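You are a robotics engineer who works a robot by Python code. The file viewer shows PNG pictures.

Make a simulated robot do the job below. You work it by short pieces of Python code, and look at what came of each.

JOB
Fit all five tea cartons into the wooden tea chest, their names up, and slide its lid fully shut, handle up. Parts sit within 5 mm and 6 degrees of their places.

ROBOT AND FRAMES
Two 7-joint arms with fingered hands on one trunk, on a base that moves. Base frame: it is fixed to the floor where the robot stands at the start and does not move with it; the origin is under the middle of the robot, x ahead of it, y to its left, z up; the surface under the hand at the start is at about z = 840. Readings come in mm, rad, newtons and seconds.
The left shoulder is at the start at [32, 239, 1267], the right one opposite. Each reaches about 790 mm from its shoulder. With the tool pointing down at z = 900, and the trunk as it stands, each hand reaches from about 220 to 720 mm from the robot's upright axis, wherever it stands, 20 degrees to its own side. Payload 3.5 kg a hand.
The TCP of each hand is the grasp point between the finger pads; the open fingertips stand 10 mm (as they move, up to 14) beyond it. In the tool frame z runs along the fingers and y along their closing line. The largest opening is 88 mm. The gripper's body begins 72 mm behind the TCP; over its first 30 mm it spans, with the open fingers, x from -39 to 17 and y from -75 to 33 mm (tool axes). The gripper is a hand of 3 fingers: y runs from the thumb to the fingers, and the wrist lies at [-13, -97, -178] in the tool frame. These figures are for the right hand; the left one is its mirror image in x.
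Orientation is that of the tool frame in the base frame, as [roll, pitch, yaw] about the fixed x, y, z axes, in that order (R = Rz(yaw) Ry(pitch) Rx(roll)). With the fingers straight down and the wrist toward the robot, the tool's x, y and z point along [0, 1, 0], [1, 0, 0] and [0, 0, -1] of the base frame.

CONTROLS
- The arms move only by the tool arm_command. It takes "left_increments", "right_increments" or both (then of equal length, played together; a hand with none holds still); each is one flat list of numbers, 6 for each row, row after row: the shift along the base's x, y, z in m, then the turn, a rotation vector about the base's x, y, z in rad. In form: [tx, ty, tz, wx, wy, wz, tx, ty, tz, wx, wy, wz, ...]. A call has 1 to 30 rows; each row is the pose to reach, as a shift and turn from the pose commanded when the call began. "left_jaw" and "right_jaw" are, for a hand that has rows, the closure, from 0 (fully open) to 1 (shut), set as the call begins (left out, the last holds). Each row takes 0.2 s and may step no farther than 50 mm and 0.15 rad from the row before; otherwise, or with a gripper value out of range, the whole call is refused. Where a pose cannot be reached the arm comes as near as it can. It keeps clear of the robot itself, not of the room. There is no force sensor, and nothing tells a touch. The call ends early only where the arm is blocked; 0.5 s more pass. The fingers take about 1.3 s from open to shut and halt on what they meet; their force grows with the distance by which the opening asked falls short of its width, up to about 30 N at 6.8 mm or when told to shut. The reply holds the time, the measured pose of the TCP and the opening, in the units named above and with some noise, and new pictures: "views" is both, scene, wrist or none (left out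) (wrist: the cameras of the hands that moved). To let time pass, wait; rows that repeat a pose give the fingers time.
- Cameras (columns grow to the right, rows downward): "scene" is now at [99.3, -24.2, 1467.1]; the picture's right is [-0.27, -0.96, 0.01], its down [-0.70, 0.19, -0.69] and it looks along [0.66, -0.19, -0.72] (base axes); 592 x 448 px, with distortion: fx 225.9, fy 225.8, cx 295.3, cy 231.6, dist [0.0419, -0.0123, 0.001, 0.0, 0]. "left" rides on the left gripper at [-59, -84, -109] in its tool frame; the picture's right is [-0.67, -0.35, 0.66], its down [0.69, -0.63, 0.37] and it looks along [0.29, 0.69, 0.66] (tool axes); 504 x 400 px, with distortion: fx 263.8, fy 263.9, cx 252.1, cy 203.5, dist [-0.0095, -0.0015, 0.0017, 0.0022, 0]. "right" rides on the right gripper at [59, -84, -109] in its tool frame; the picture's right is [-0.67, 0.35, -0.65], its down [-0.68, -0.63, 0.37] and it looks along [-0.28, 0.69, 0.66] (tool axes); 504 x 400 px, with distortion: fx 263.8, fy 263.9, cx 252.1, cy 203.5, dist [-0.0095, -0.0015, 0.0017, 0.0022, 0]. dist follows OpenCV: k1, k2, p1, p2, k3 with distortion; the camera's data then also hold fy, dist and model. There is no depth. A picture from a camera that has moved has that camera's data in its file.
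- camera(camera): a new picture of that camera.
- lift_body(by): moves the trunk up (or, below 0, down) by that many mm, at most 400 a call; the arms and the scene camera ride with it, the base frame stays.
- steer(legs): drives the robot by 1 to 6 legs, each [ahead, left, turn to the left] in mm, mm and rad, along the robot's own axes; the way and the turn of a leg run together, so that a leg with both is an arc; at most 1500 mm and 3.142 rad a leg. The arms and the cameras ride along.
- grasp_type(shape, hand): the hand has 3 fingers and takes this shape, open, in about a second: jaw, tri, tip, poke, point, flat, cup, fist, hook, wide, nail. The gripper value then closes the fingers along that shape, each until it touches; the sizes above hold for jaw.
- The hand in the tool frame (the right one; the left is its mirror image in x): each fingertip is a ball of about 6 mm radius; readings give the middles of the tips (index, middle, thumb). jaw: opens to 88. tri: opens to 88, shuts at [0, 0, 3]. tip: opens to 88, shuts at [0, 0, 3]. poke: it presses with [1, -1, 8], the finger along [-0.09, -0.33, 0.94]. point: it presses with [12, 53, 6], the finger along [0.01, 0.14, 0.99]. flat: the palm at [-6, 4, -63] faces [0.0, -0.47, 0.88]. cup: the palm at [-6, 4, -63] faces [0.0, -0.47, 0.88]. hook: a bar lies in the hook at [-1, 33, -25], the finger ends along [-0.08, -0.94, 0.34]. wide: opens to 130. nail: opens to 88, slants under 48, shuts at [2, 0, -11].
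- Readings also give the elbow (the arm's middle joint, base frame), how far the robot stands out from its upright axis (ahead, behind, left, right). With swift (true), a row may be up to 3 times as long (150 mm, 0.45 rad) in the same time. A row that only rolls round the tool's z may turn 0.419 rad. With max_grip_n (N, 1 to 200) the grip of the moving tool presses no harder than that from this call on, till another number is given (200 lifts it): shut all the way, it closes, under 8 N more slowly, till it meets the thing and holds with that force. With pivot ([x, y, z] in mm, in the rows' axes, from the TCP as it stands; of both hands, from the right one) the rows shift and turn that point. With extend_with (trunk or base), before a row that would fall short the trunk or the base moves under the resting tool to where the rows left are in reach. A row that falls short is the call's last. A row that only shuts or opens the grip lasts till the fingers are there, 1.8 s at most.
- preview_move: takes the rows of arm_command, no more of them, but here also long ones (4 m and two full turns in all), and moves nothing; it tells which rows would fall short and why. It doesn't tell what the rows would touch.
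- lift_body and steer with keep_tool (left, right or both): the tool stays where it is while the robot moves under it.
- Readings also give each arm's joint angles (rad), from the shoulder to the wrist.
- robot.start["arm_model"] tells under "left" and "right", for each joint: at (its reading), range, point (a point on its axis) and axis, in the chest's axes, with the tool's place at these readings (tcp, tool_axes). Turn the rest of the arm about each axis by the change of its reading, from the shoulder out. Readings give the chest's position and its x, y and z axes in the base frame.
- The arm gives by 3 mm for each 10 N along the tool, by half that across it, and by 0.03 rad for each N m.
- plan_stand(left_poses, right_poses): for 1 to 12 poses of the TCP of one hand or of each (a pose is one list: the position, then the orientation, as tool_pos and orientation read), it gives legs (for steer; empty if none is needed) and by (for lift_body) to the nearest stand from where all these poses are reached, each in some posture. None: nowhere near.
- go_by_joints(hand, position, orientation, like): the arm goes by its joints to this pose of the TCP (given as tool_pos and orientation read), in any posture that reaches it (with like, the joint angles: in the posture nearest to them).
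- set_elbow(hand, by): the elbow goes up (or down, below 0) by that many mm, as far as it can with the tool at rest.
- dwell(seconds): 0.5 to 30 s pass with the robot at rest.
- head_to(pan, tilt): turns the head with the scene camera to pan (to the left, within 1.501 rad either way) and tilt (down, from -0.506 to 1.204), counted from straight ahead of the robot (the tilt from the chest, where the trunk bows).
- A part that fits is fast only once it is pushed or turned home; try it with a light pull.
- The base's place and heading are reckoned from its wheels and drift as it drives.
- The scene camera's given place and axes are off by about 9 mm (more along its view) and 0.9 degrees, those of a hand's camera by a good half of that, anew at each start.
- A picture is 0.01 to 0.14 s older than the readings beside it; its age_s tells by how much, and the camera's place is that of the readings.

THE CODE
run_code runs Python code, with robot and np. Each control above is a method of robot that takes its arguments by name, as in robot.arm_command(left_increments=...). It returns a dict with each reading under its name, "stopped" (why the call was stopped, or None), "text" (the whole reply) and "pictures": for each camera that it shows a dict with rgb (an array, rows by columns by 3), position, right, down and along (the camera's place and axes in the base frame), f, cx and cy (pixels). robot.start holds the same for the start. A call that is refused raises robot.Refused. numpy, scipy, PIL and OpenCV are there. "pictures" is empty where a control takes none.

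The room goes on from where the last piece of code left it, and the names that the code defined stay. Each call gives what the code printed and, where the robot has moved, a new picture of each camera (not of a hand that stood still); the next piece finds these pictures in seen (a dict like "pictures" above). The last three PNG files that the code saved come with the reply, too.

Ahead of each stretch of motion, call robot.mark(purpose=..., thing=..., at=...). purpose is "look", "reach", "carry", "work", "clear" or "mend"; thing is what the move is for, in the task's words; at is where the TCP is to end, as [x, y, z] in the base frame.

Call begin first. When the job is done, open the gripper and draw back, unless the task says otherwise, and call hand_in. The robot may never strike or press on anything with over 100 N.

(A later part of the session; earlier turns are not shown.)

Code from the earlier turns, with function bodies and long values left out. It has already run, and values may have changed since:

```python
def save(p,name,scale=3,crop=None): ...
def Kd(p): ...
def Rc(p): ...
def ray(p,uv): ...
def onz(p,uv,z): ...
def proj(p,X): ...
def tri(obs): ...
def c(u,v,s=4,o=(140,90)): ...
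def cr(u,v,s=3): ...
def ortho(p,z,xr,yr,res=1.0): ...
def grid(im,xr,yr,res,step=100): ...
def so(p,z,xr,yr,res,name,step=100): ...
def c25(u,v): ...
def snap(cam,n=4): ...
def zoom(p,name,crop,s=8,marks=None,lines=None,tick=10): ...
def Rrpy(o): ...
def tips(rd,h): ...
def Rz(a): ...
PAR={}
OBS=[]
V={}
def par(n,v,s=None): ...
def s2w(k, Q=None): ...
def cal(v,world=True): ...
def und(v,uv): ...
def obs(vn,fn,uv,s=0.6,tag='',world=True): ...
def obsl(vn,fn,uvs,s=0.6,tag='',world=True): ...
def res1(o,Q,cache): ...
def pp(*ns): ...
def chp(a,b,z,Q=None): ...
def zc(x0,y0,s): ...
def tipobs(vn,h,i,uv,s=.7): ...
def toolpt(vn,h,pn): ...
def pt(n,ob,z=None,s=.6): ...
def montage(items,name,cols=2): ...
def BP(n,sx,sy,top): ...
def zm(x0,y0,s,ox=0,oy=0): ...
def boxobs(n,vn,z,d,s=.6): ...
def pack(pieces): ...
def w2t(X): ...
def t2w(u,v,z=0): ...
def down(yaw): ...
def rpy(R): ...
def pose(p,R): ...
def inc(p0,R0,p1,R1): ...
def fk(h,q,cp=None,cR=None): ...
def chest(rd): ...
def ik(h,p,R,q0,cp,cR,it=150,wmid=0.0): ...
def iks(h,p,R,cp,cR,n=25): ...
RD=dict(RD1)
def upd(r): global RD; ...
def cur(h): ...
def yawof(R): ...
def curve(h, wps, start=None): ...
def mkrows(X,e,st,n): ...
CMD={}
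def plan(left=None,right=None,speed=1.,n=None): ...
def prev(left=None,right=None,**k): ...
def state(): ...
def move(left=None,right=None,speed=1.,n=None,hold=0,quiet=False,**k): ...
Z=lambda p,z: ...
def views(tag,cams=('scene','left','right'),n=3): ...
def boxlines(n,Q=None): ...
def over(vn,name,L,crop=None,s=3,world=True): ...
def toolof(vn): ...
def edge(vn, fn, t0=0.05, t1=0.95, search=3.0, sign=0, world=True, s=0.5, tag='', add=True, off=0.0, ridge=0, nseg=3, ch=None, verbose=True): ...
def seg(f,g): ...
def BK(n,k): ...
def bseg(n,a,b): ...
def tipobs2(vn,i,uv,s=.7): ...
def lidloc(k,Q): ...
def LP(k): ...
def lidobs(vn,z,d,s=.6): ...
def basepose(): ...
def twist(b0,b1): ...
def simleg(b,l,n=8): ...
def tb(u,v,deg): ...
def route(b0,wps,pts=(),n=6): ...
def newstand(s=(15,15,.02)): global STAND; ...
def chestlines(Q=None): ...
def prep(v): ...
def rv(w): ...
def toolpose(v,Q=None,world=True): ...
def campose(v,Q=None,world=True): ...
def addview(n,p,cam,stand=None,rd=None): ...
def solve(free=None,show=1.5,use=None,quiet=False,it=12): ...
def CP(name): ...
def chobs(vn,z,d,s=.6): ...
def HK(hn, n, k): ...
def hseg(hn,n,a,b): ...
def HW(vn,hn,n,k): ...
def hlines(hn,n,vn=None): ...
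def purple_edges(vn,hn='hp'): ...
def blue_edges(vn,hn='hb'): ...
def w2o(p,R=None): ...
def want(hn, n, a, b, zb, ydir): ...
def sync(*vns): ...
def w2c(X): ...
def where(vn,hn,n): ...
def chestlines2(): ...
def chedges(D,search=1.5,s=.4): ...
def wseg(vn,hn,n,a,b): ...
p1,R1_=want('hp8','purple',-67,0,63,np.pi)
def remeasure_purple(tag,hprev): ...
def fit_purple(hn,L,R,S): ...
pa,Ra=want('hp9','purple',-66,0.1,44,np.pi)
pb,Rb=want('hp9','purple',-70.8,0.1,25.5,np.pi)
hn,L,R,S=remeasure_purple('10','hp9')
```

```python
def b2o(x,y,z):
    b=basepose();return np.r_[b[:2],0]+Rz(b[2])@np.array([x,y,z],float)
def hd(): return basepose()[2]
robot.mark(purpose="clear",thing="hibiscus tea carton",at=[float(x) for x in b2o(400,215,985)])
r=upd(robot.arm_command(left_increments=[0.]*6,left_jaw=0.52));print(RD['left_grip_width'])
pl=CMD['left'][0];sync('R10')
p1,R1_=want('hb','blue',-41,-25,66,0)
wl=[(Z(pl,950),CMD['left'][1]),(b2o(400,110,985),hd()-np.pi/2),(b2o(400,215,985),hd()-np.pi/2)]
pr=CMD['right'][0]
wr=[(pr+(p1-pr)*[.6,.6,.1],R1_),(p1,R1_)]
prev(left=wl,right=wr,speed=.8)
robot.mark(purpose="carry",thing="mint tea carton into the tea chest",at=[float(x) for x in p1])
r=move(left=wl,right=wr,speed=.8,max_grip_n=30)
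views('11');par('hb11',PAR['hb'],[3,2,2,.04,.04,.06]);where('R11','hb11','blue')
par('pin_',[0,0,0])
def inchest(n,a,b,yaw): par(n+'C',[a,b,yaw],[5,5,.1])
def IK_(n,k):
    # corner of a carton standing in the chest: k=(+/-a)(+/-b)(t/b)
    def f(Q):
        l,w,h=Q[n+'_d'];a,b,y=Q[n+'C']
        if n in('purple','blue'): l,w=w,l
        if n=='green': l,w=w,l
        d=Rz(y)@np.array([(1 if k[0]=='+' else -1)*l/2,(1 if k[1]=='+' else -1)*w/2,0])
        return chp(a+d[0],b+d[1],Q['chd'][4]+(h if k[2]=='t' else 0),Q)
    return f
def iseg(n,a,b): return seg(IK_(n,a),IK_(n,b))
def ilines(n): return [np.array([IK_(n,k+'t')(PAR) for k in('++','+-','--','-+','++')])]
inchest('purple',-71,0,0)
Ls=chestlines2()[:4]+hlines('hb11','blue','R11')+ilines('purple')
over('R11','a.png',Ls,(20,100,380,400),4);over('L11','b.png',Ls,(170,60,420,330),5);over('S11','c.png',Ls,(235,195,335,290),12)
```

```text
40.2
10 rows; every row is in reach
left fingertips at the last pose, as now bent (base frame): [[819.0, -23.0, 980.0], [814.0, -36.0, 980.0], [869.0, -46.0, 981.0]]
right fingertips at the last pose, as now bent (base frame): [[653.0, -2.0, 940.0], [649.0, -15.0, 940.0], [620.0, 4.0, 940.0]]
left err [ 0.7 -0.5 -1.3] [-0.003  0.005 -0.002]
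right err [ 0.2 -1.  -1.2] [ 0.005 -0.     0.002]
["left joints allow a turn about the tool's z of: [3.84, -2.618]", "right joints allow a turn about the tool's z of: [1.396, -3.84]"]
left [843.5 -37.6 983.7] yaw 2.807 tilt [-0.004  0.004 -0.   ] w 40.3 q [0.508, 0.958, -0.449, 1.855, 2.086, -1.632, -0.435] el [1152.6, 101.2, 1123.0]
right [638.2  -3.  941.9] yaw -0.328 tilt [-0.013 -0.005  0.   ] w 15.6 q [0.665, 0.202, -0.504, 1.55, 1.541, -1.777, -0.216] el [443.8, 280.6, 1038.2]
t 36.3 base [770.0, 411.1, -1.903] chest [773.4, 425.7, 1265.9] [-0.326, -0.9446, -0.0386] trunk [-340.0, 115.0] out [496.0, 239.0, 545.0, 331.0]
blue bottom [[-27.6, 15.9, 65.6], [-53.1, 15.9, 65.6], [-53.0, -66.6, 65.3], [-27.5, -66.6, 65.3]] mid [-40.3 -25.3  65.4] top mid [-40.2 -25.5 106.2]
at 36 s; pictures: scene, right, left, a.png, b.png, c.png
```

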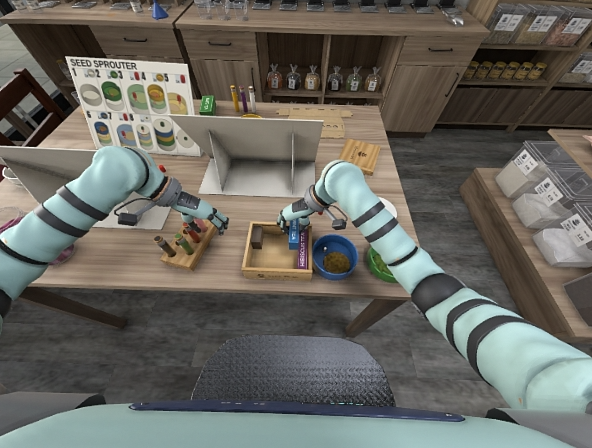

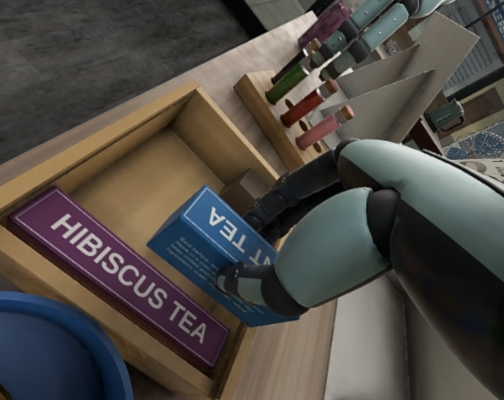

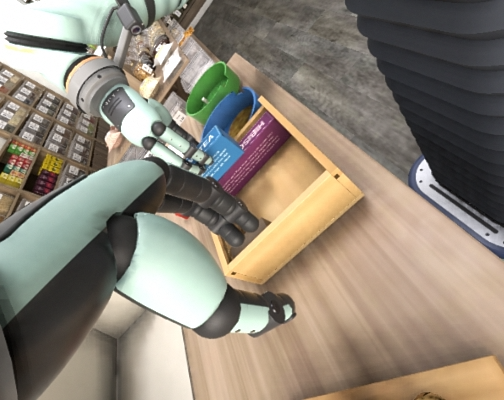

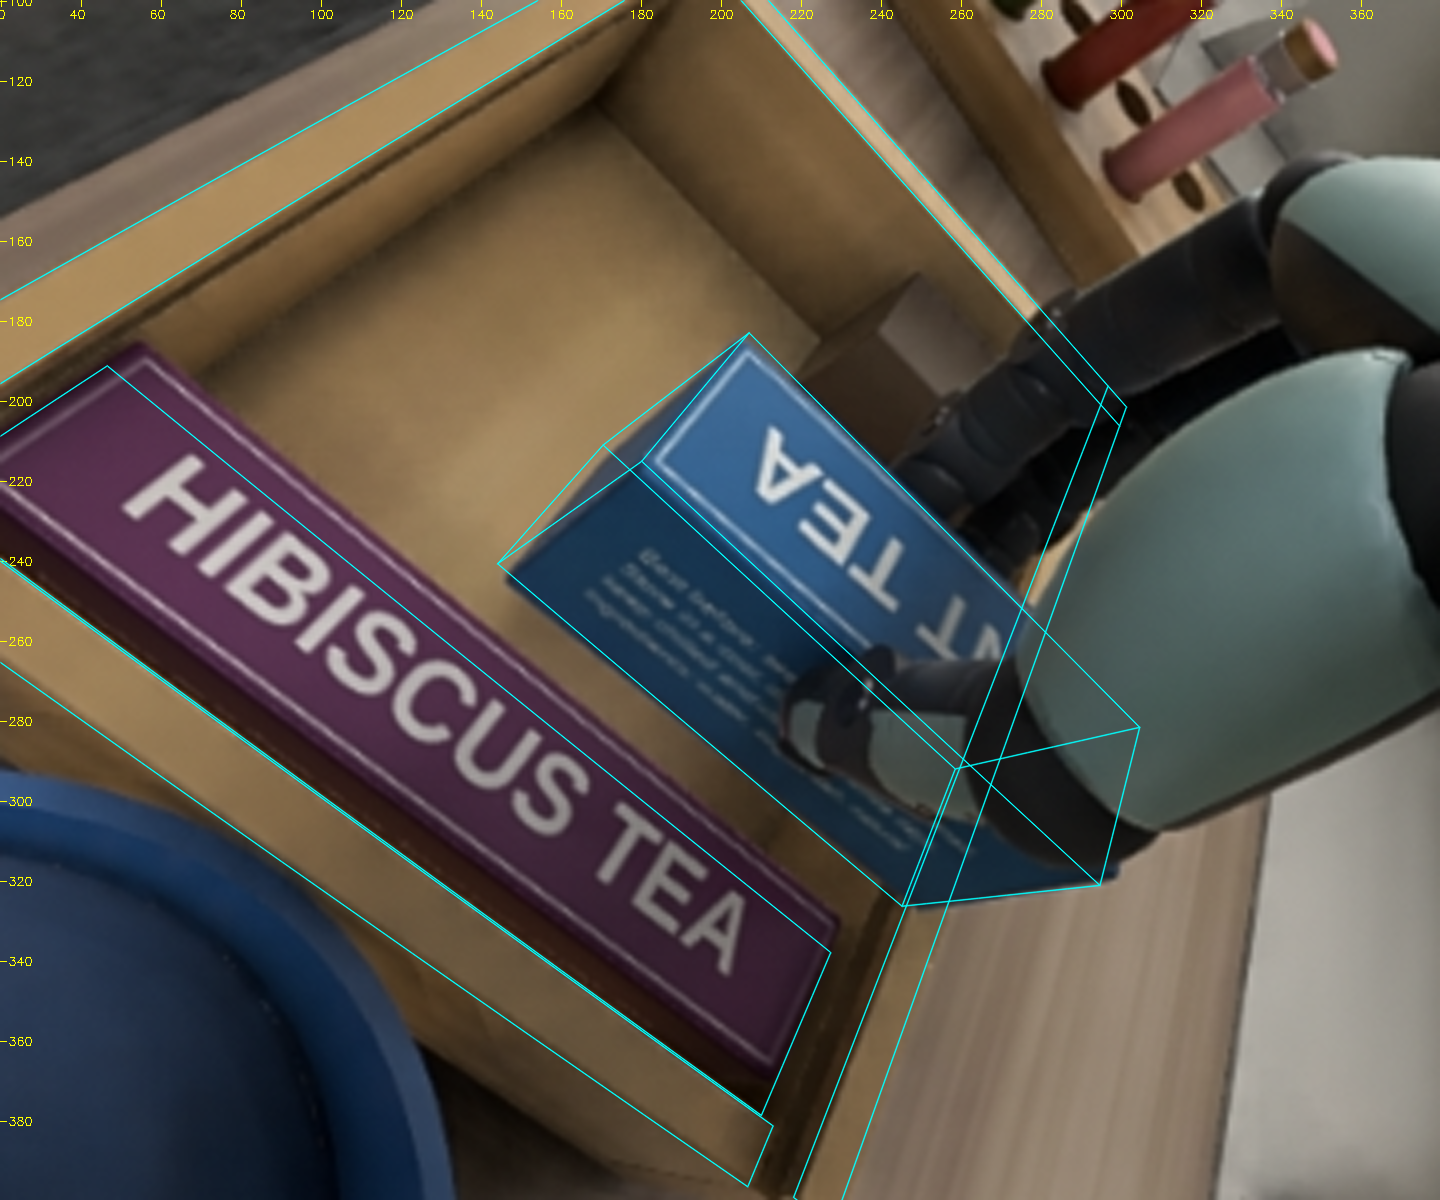

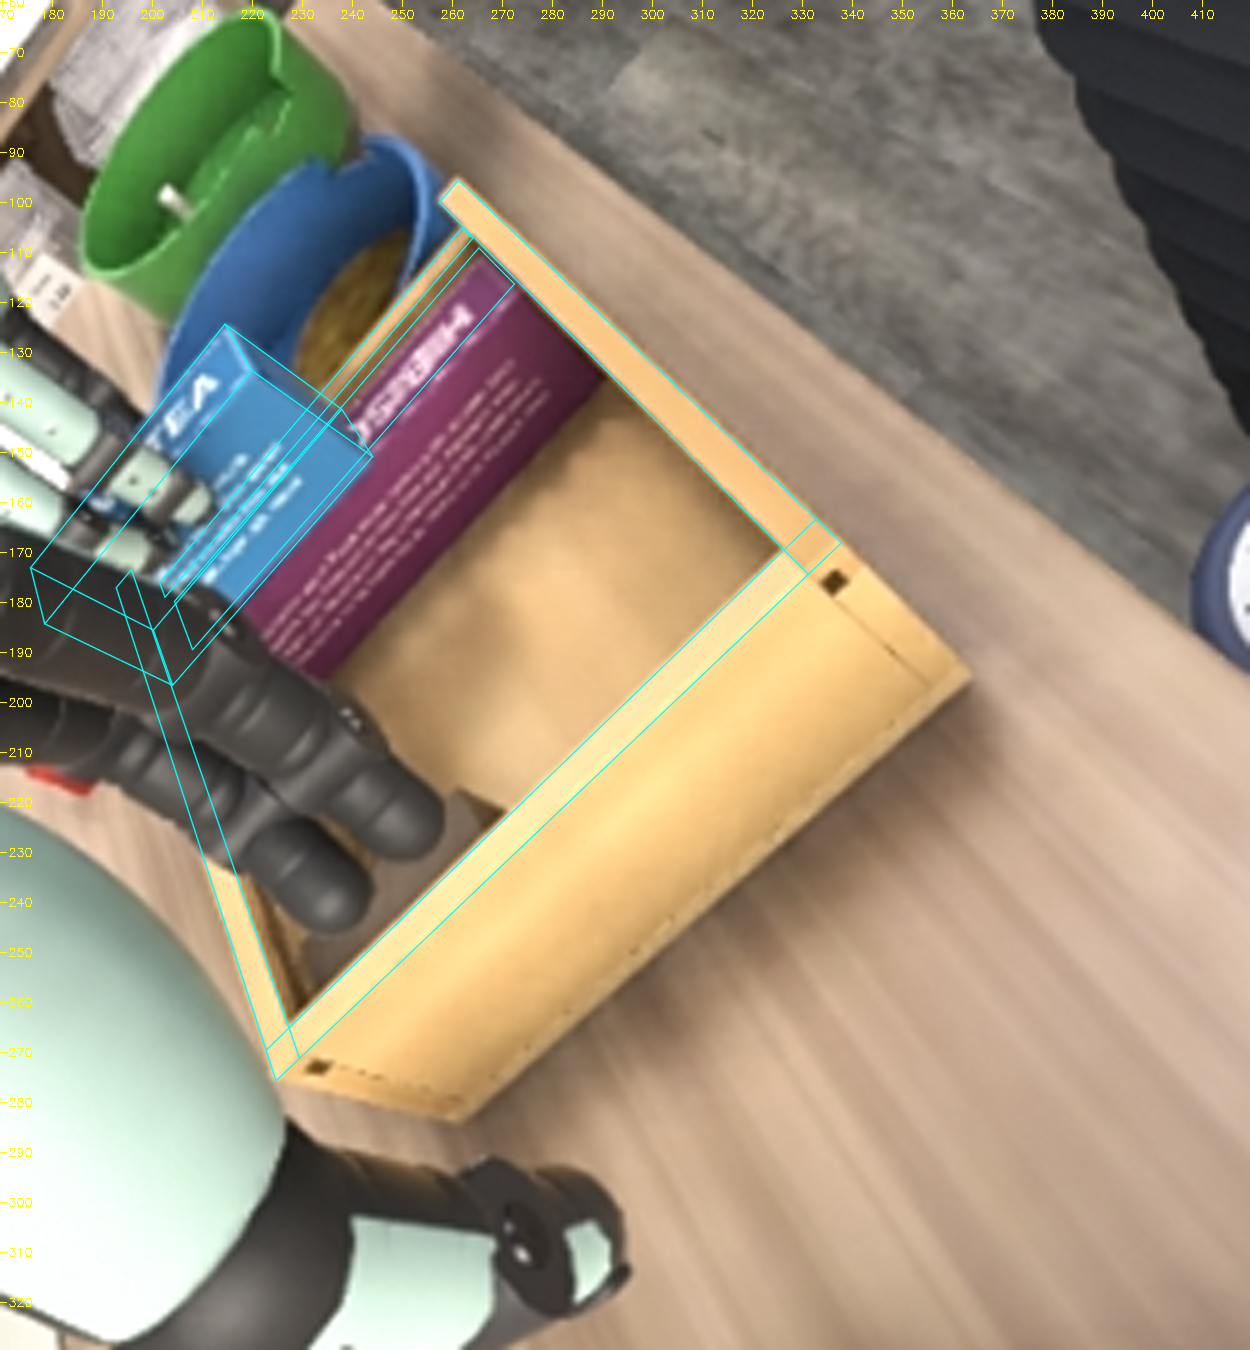

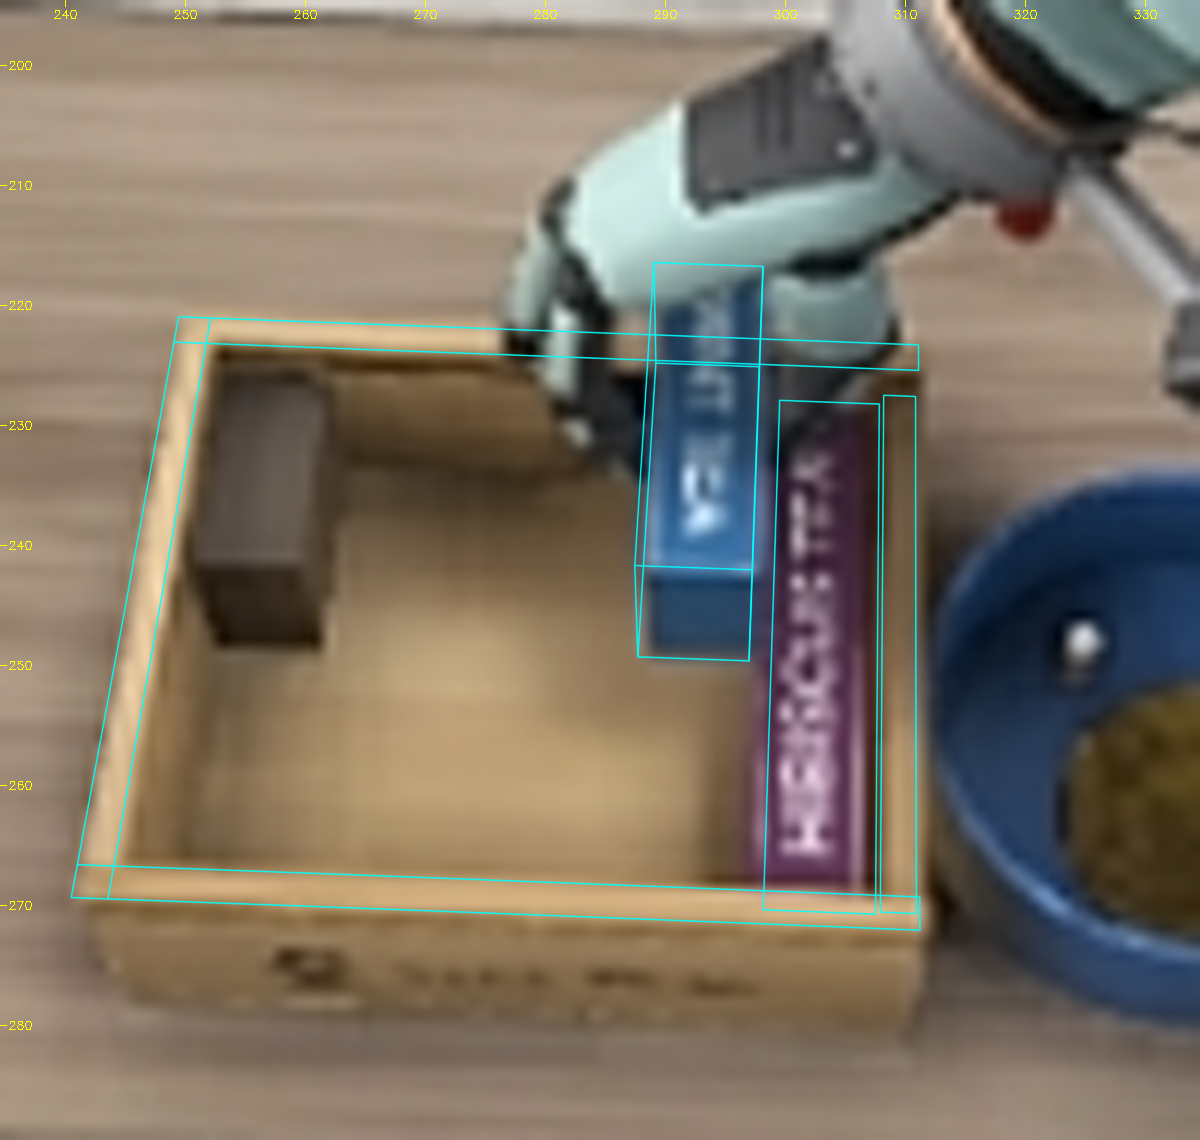

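```python
z=zm(20,100,4)
obs('R11',IK_('purple','++t'),z(143,340),.7,'pC');obs('R11',IK_('purple','+-t'),z(843,918),.7,'pC');obs('R11',IK_('purple','--t'),z(775,1085),.9,'pC')
for k,q in {'++t':(748,332),'+-t':(643,462),'+-b':(502,578),'--b':(915,911)}.items(): obs('R11',HK('hb11','blue',k),z(*q),1.,'hb'+k,'tool')
chobs('R11',z,dict(FLi=(597,100),bFLt=(919,272),bNLt=(880,322),bFLb=(820,343)),.8)
z=zm(170,60,5)
chobs('L11',z,dict(NLt=(458,179),pNLt=(440,200),FLb=(972,680),FRb=(462,1122),FRt=(276,1080)))
for k,q in {'++t':(252,372),'++b':(372,455),'+-t':(226,324)}.items(): obs('L11',HW('R11','hb11','blue',k),z(*q),.8,'hbL'+k)
solve(quiet=True)
chedges({'R11':[('NLt','FLt',.15,.9),('pNLt','pFLt',.15,.9),('FLt','FRt',.1,.55),('FLti','FRti',.1,.55),('lNL','lNR',.3,.9),('lNLi','lNRi',.3,.9),('NRt','FRt',.03,.2),('pNRt','pFRt',.05,.2),('FLi','FRi',.1,.5),('NLi','FLi',.4,.9)],
  'L11':[('NLt','FLt',.05,.9),('pNLt','pFLt',.15,.9),('FLti','FRti',.1,.9),('FLb','FRb',.05,.95),('NRt','FRt',.8,.95),('pNRt','pFRt',.8,.92)]},1.6)
blue_edges('R11','hb11')
edge('R11',iseg('purple','++t','+-t'),.1,.9,2,s=.4,tag='pC+');edge('L11',iseg('purple','++b','+-b'),.15,.7,2,s=.6,tag='pCb');edge('R11',iseg('purple','-+t','--t'),.1,.9,1.5,s=.5,tag='pC-')
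solve(show=1.4);pp('left','right','ch','chd','lip','blk','purpleC','hb11','purple_d','blue_d');where('R11','hb11','blue')
montage([('L11',(325,160,350,185),24),('L11',(220,260,245,285),24),('R11',(190,365,250,400),12),('R10',(188,88,213,113),24)],'a.png')
```

```text
cost 207.1 prior 33.2 n 740 it 3
   R11 NLtFLt [-0.4, -0.4] [15, 6]
   R11 pNLtpFLt [-0.3, -0.4] [28, 33]
   R11 FLtFRt [0.3, 0.3] [25, 44]
   R11 FLtiFRti [0.3, 0.3] [45, 46]
   R11 lNLlNR [0.3, -0.4] [15, 12]
   R11 lNLilNRi [0.9, 0.7] [40, 34]
   R11 NRtFRt [0.5, 0.0] [5, 4]
   R11 pNRtpFRt [0.5, 0.4] [34, 29]
   R11 FLiFRi [0.6, 0.6] [17, 15]
   R11 NLiFLi [-1.3, -1.2] [7, 10]
   L11 NLtFLt [-0.3, -0.4] [51, 38]
   L11 pNLtpFLt [0.0, -0.1] [90, 67]
   L11 FLtiFRti [0.2, 0.3] [25, 84]
   L11 FLbFRb [0.4, 0.4] [49, 38]
   L11 NRtFRt [0.3, 0.2] [32, 29]
   L11 pNRtpFRt [-0.1, 0.0] [60, 67]
   R11 h+t [1.6, 0.6] [35, 41]
   R11 h-b [0.7, 0.4, 0.1] [28, 27, 17]
   R11 h-b2 [-0.6] [10]
   R11 hNv [0.1, -0.4] [31, 35]
   R11 hNb [-0.7, -0.7] [37, 36]
   R11 h-t [-1.8] [45]
   R11 hFv [0.0, -0.1] [36, 48]
   R11 pC+ [1.6] [27]
   L11 pCb [0.1, 0.1, 0.1] [19, 22, 26]
   R11 pC- [-1.2, -1.4] [57, 43]
  res S2 FLi [-1.6 -0.2]
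  res L8 hp--b [-1.7  0.9]
  res R11 pC [-0.3  1.7]
  res R11 FLi [-2.1 -0.2]
  res R11 bNLt [-0.6  1.5]
cost 243.3 prior 35.2 n 791 it 3
left [ 1.2193 -4.0082  1.0635  0.0001 -0.0056  0.004 ] +- [0.368 0.356 0.529 0.002 0.002 0.002]
right [ 1.7673  2.5096  4.5466  0.0007 -0.0028  0.0007] +- [0.31  0.33  0.535 0.001 0.001 0.001]
ch [691.92    8.433  -0.343] +- [0.68  0.555 0.002]
chd [184.822 156.351  61.059   8.025   5.779  50.488   7.788] +- [0.369 0.297 0.358 0.216 0.417 0.396 0.145]
lip [ 7.744 55.   ] +- [0.087 3.   ]
blk [26.348 55.544 40.996] +- [0.471 0.335 0.411]
purpleC [-65.897   0.664  -0.01 ] +- [0.225 0.303 0.004]
hb11 [-1.733 -1.391 -5.827  0.058 -0.025 -0.   ] +- [0.39  0.445 0.534 0.008 0.006 0.005]
purple_d [138.053  24.966  41.525] +- [0.293 0.153 0.237]
blue_d [82.512 25.192 40.93 ] +- [0.334 0.227 0.396]
blue bottom [[-29.4, 14.7, 63.8], [-54.6, 14.4, 64.9], [-53.4, -68.0, 67.4], [-28.3, -67.7, 66.3]] mid [-41.4 -26.7  65.6] top mid [-39.6 -25.4 106.5]
at 36 s; pictures: a.png
```

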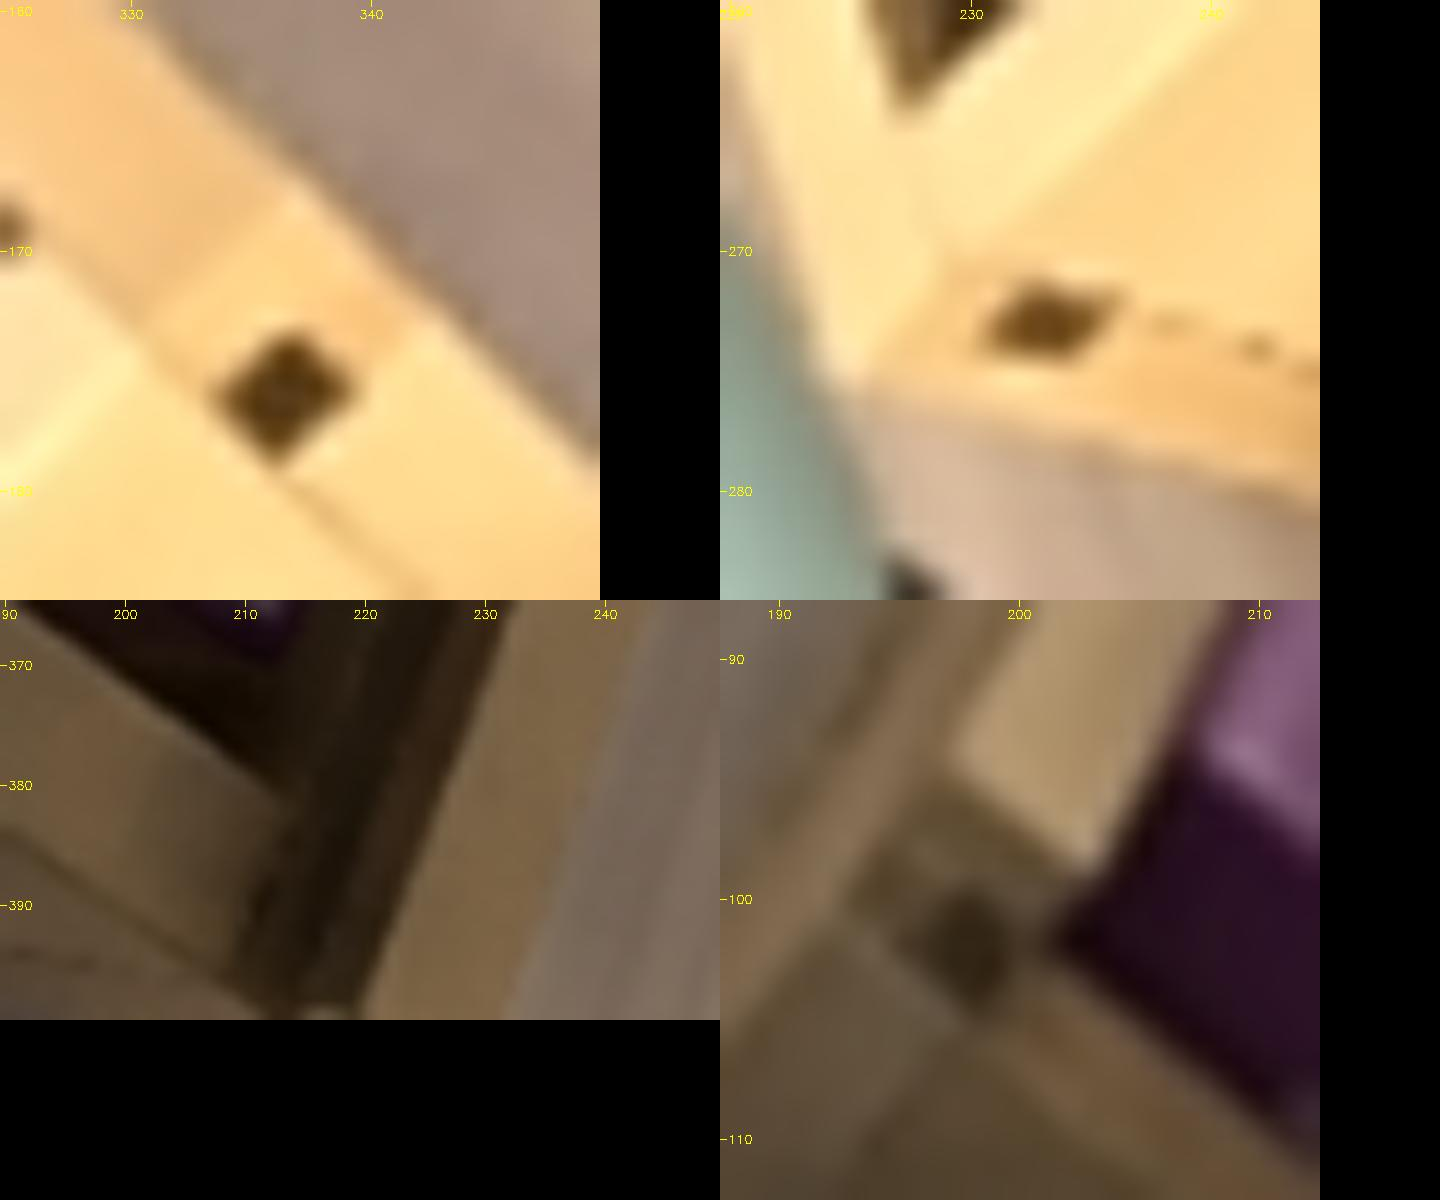

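```python
OBS[:]=[o for o in OBS if not(o['v']=='R11' and o['tag'] in('h+t','h-t','pC+','pC-','NLiFLi','FLi'))]
OBS[:]=[o for o in OBS if not(o['tag'] in('bLt','pRt','h+t','hFt','pFt') and o['k']=='l')]
par('purple_i',[2.5,1.5],[2,1.5]);par('blue_i',[2,1.5],[2,1.5])
def inset(fn4,n,k):
    # fn4(key)->corner fn with keys '++t'..; first sign along the carton's length if lenfirst
    def f(Q):
        C={s:fn4(s+'t')(Q) for s in('++','+-','--','-+')};c0=sum(C.values())/4
        e1=(C['++']-C['-+']);e2=(C['++']-C['+-']);l1=np.linalg.norm(e1);l2=np.linalg.norm(e2)
        i1,i2=Q[n+'_i'] if l1>l2 else Q[n+'_i'][::-1]
        return c0+e1*(.5-i1/l1)*(1 if k[0]=='+' else -1)+e2*(.5-i2/l2)*(1 if k[1]=='+' else -1)
    return f
def wline(vn,fn4,n,a,b,t0,t1,search=2.,world=True,nseg=2,s=.3):
    return edge(vn,seg(inset(fn4,n,a),inset(fn4,n,b)),t0,t1,search,world=world,s=s,tag=n+'W'+a+b,ridge=1,nseg=nseg)
fH=lambda hn,n:(lambda k:HK(hn,n,k));fI=lambda n:(lambda k:IK_(n,k))
fB=lambda n:(lambda k:BP(n,1 if k[0]=='+' else -1,1 if k[1]=='+' else -1,1))
for vn,hn in(('L7','hp'),('L8','hp8'),('L9','hp9')):
    for a,b,t0,t1 in[('-+','++',.03,.28),('--','+-',.03,.35),('--','+-',.88,.97),('-+','--',.15,.85)]: wline(vn,fH(hn,'purple'),'purple',a,b,t0,t1,world='tool',nseg=1)
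for a,b,t0,t1 in[('--','+-',.03,.45),('-+','++',.03,.6),('-+','--',.15,.85)]:
    wline('L4',fB('purple'),'purple',a,b,t0,t1);wline('L3',fB('purple'),'purple',a,b,t0,t1)
    wline('R4',fB('blue'),'blue',a,b,t0,t1);wline('R3',fB('blue'),'blue',a,b,t0,t1)
def blue_lines(vn,hn):
    for a,b,t0,t1 in[('++','-+',.03,.35),('+-','--',.03,.5),('++','+-',.15,.85)]: wline(vn,fH(hn,'blue'),'blue',a,b,t0,t1,world='tool')
blue_lines('R7','hb');blue_lines('R11','hb11')
for a,b,t0,t1 in[('++','+-',.05,.95),('-+','--',.1,.95),('++','-+',.15,.7),('+-','--',.15,.85)]: wline('R11',fI('purple'),'purple',a,b,t0,t1,2.5)
solve(show=1.2);pp('left','right','chd','purpleC','hb','hb11','purple_d','blue_d','purple_i','blue_i');where('R11','hb11','blue')
def onplane(vn,uv,axis,val):
    p=cal(vn);d=ray(p,uv)[0]@Rz(PAR['ch'][2]);o=w2c(p['position']);return o+d*(val-o[axis])/d[axis]
for q in [(215,392),(293,330),(358,390),(275,468)]: print(onplane('L11',zm(325,160,24)(*q),0,PAR['chd'][0]/2))
for q in [(975,352),(1022,292),(1122,295),(1072,362)]: print(onplane('L11',zm(220,260,24,720)(*q),0,PAR['chd'][0]/2))
```

```text
L7 purpleW-+++ [1.2] [89]
   L7 purpleW--+- [1.0] [100]
   L7 purpleW--+- [1.2] [93]
   L7 purpleW-+-- [0.9] [66]
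   L8 purpleW-+++ [1.3] [95]
   L8 purpleW--+- [1.3] [100]
   L8 purpleW--+- [1.4] [97]
   L8 purpleW-+-- [0.8] [67]
   L9 purpleW-+++ [1.4] [89]
   L9 purpleW--+- [] []
   L9 purpleW--+- [1.8] [92]
   L9 purpleW-+-- [0.7] [62]
   L4 purpleW--+- [1.4, 1.4] [85, 90]
   L3 purpleW--+- [1.1, 1.1] [87, 76]
   R4 blueW--+- [] []
   R3 blueW--+- [-0.7, -0.8] [57, 56]
   L4 purpleW-+++ [0.7, 0.8] [99, 89]
   L3 purpleW-+++ [0.3, 0.5] [81, 80]
   R4 blueW-+++ [] []
   R3 blueW-+++ [-1.0, -1.2] [48, 48]
   L4 purpleW-+-- [-0.7, -0.6] [64, 63]
   L3 purpleW-+-- [-0.2, -0.2] [65, 68]
   R4 blueW-+-- [0.3, 0.4] [68, 66]
   R3 blueW-+-- [1.3, 1.5] [44, 41]
   R7 blueW++-+ [-1.2, -1.3] [50, 46]
   R7 blueW+--- [-1.4, -1.4] [64, 37]
   R7 blueW+++- [1.1, 1.5] [65, 65]
   R11 blueW++-+ [-0.1, -0.1] [48, 46]
   R11 blueW+--- [0.9, 0.9] [62, 37]
   R11 blueW+++- [1.4] [61]
   R11 purpleW+++- [0.6, -0.2] [56, 37]
   R11 purpleW-+-- [2.0, 0.7] [54, 39]
   R11 purpleW++-+ [0.1, -0.0] [28, 28]
   R11 purpleW+--- [-0.9, -0.8] [14, 14]
  res S2 FLi [-1.4 -0.1]
  res L3 purpleFLb [-1.4  0.1]
  res L3 lidFRt [ 0.5 -1.5]
  res L7 hp+-t [-1.5 -0.6]
  res L8 hp-+t [-0.4 -1.6]
  res L8 hp--t [ 0.3 -1.3]
  res L8 hp--b [-1.7  1. ]
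  res R8 hpR--t [-0.3 -1.4]
  res R11 bNLt [-0.6  1.6]
  res L11 hbL++b [0.1 1.2]
cost 213.5 prior 35.0 n 802 it 3
left [ 1.3648 -3.9783  0.6701  0.0004 -0.0063  0.0036] +- [0.367 0.353 0.53  0.002 0.002 0.002]
right [ 1.744   2.7383  4.3818  0.0019 -0.0029  0.0018] +- [0.311 0.33  0.536 0.001 0.001 0.001]
chd [184.713 156.109  60.963   8.366   6.136  50.151   7.857] +- [0.368 0.296 0.36  0.279 0.407 0.399 0.146]
purpleC [-66.439   0.521  -0.001] +- [0.19  0.152 0.003]
hb [-1.285 -2.489 -6.134  0.007  0.009  0.012] +- [0.339 0.455 0.56  0.006 0.004 0.004]
hb11 [-1.502 -2.085 -6.289  0.025 -0.025 -0.   ] +- [0.349 0.416 0.509 0.006 0.005 0.004]
purple_d [138.154  25.976  41.535] +- [0.277 0.231 0.238]
blue_d [82.207 26.344 41.23 ] +- [0.328 0.269 0.392]
purple_i [2.753 1.8  ] +- [0.073 0.114]
blue_i [1.304 2.065] +- [0.127 0.131]
blue bottom [[-28.0, 14.6, 63.8], [-54.3, 14.2, 64.1], [-53.1, -67.9, 66.7], [-26.8, -67.5, 66.4]] mid [-40.6 -26.7  65.2] top mid [-40.1 -25.4 106.4]
[92.4 70.8 56.5]
[92.4 74.4 56. ]
[92.4 74.4 50.7]
[92.4 70.3 50.7]
[ 92.4 -74.7  55.5]
[ 92.4 -70.6  56.3]
[ 92.4 -69.2  51.4]
[ 92.4 -73.8  50.3]
at 36 s; pictures: none, as the robot has not moved
```

```python
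sync('R11')
W=lambda a,b,zb:want('hb11','blue',a,b,zb,0)
robot.mark(purpose="carry",thing="mint tea carton into the tea chest",at=[float(x) for x in W(-45.7,-28.6,24)[0]])
r=move(right=[W(-37.5,-26,60),W(-37.5,-26.5,27),W(-39.5,-27,24),W(-45.7,-28.6,24)],n=9)
views('12');par('hb12',PAR['hb11'],[3,2,2,.04,.04,.06]);where('R12','hb12','blue')
PUR0=PAR['purpleC'].copy()
def ilines2(n,c_):
    Q=dict(PAR);Q[n+'C']=np.array(c_,float);return [np.array([IK_(n,k+'t')(Q) for k in('++','+-','--','-+','++')])]
Ls=chestlines2()[:4]+hlines('hb12','blue','R12')+ilines2('purple',[-71.5,0,0])
over('R12','a.png',Ls,(20,60,380,400),4);over('L12','b.png',Ls,(170,60,420,330),5)
```

```text
right err [1.4 0.5 0.4] [-0.007  0.001  0.001]
["right joints allow a turn about the tool's z of: [1.396, -1.571]"]
left [843.7 -37.6 983.7] yaw 2.807 tilt [-0.004  0.004 -0.   ] w 40.3 q [0.506, 0.958, -0.449, 1.855, 2.086, -1.632, -0.436] el [1152.6, 101.2, 1123.0]
right [633.8  -2.9 901.7] yaw -0.342 tilt [-0.027  0.019 -0.   ] w 15.5 q [0.646, 0.23, -0.564, 1.449, 1.524, -1.621, -0.34] el [439.6, 285.9, 1037.5]
t 38.4 base [770.0, 411.1, -1.903] chest [773.5, 425.6, 1265.9] [-0.326, -0.9446, -0.0386] trunk [-340.0, 115.0] out [505.0, 239.0, 545.0, 342.0]
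blue bottom [[-31.7, 13.4, 24.2], [-58.0, 13.4, 24.2], [-58.0, -68.8, 24.8], [-31.6, -68.8, 24.8]] mid [-44.8 -27.7  24.5] top mid [-44.8 -27.4  65.7]
at 38 s; pictures: scene, right, a.png, b.png
```

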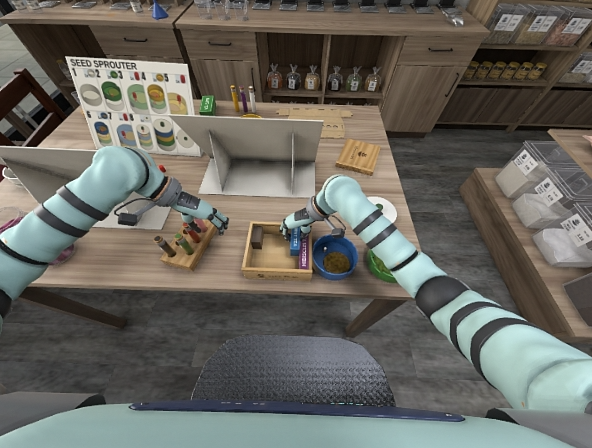

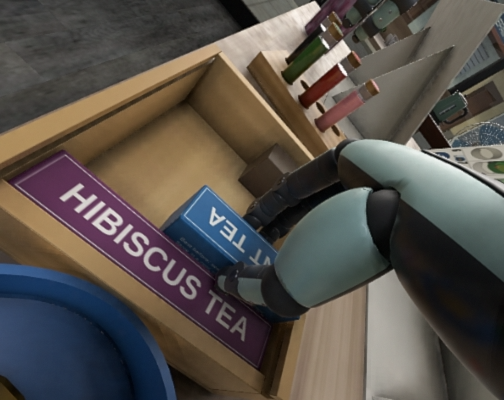

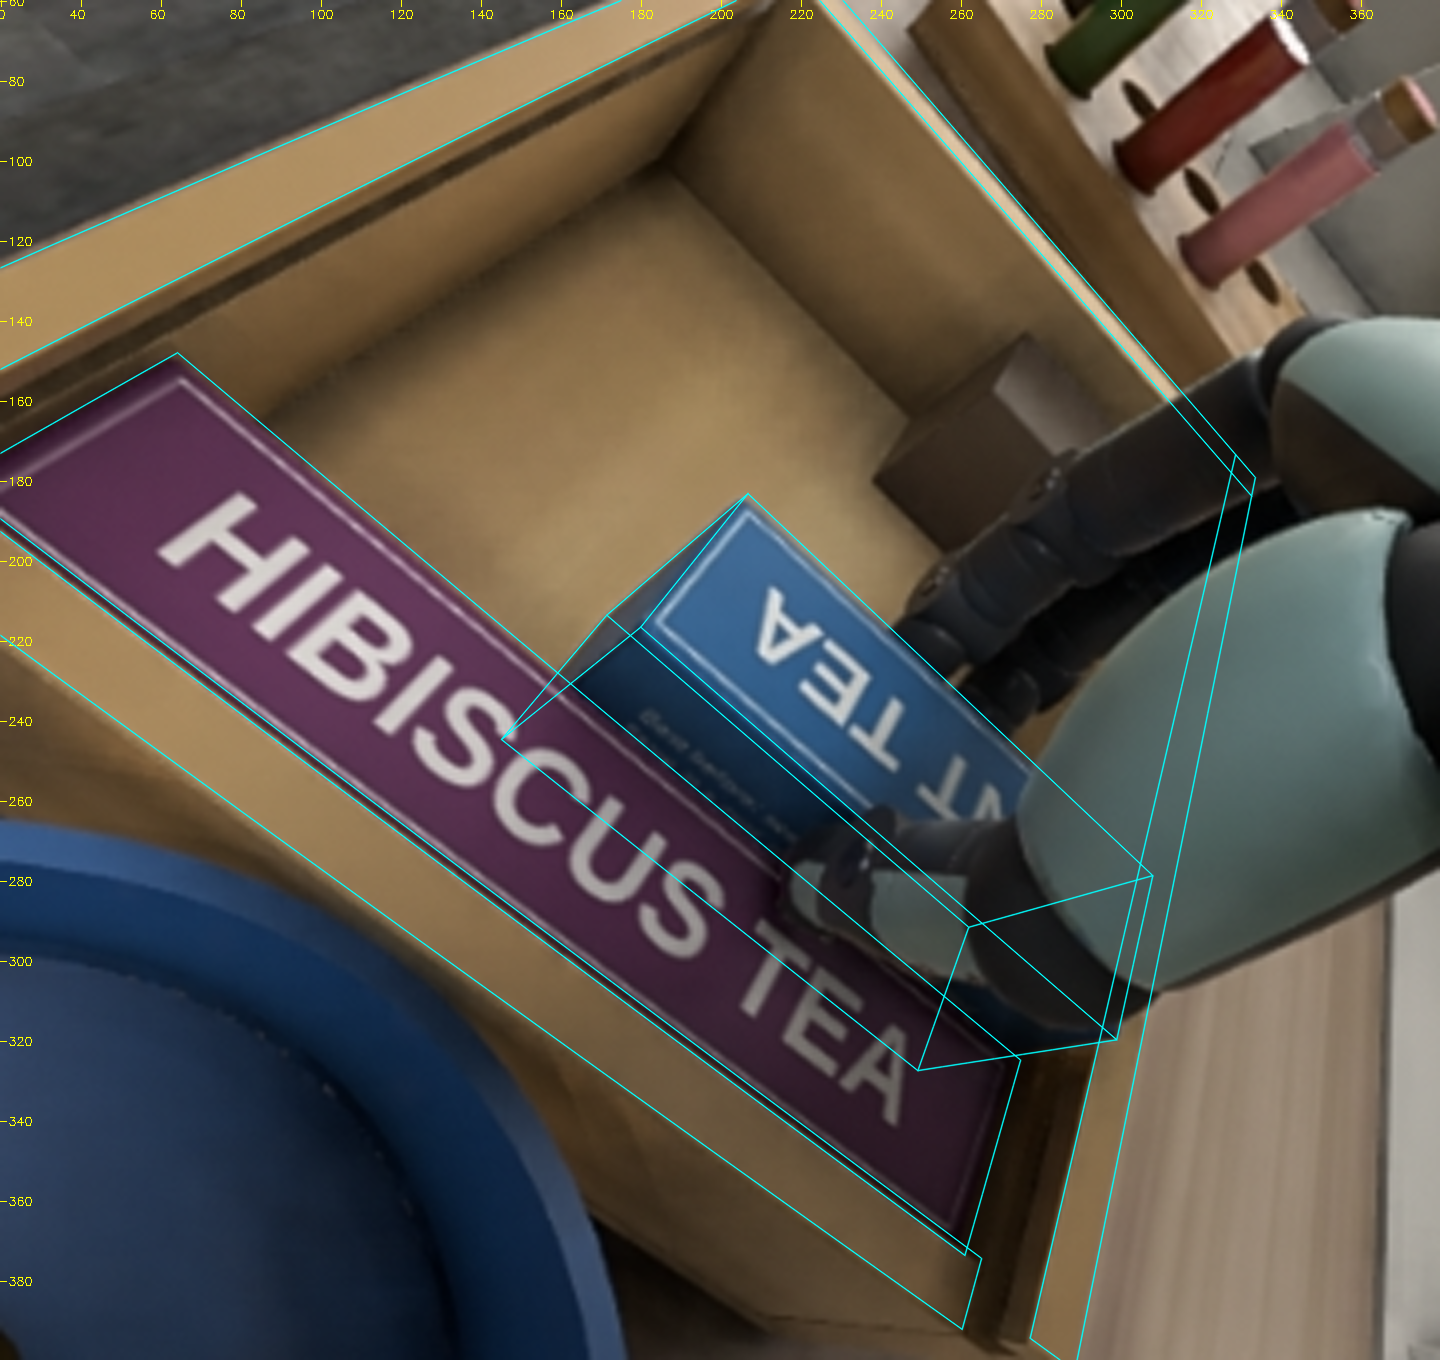

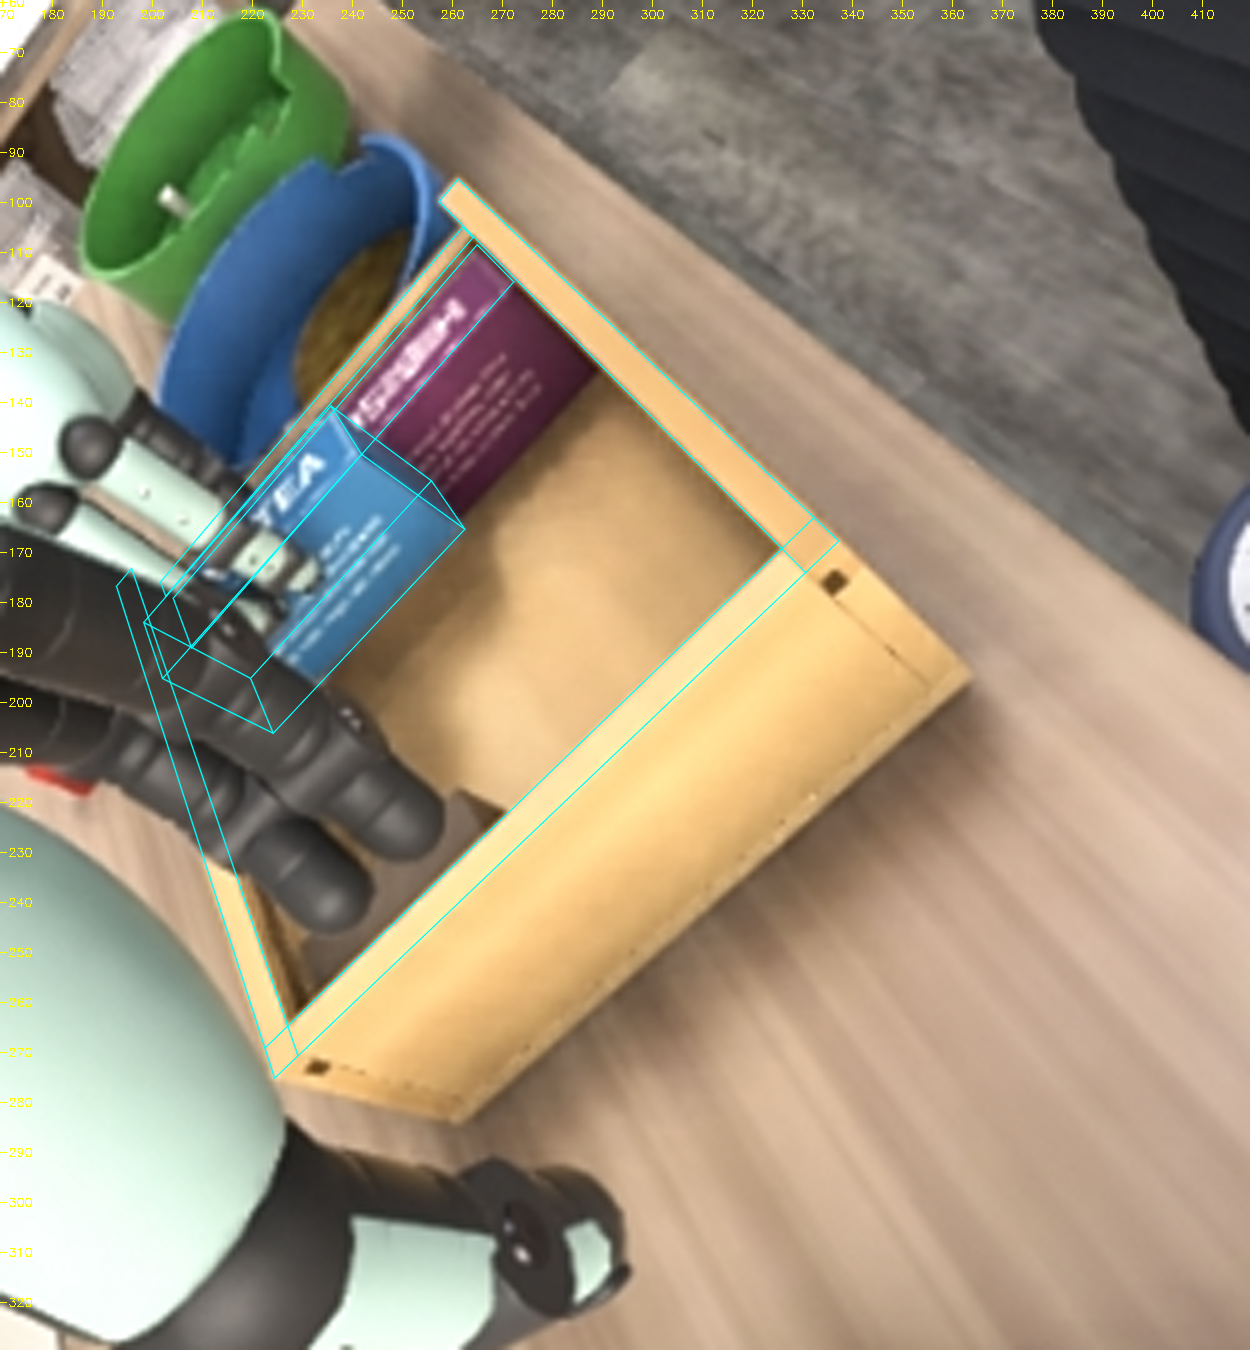

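```python
robot.mark(purpose="clear",thing="mint tea carton",at=[float(x) for x in b2o(370,-150,985)])
r=upd(robot.arm_command(right_increments=[0.]*6,right_jaw=0.66));print(RD['right_grip_width'])
pr,Rr=CMD['right']
r=move(right=[(Z(pr,945),Rr),(b2o(375,-170,985),hd()+1.1)],speed=.8)
upd(robot.head_to(pan=0.85,tilt=0.65))
views('13')
inchest('blue',-45.4,-28.5,0)
Ls=chestlines2()[:4]+ilines('blue')+ilines2('purple',[-71.5,0,0])
over('R13','a.png',Ls,(60,0,330,220),5);zoom(V['S13'],'b.png',(100,40,460,300),4,tick=20)
```

```text
31.8
right err [-0.4  2.6 -2.1] [-0.005  0.008  0.002]
["right joints allow a turn about the tool's z of: [1.92, -4.363]"]
left [842.9 -37.  983.3] yaw 2.807 tilt [-0.004  0.004 -0.   ] w 40.3 q [0.508, 0.956, -0.449, 1.852, 2.084, -1.632, -0.438] el [1151.0, 98.6, 1121.9]
right [486.6 114.7 982.9] yaw -0.801 tilt [ 0.002 -0.009 -0.   ] w 30.1 q [0.305, 0.719, -0.291, 2.168, 1.606, -1.71, 0.209] el [322.1, 426.6, 1052.8]
t 42.1 base [770.0, 411.1, -1.903] chest [773.4, 426.3, 1264.7] [-0.326, -0.9446, -0.038] trunk [-340.0, 115.0] out [467.0, 239.0, 544.0, 501.0]
at 44 s; pictures: scene, right, a.png, b.png
```

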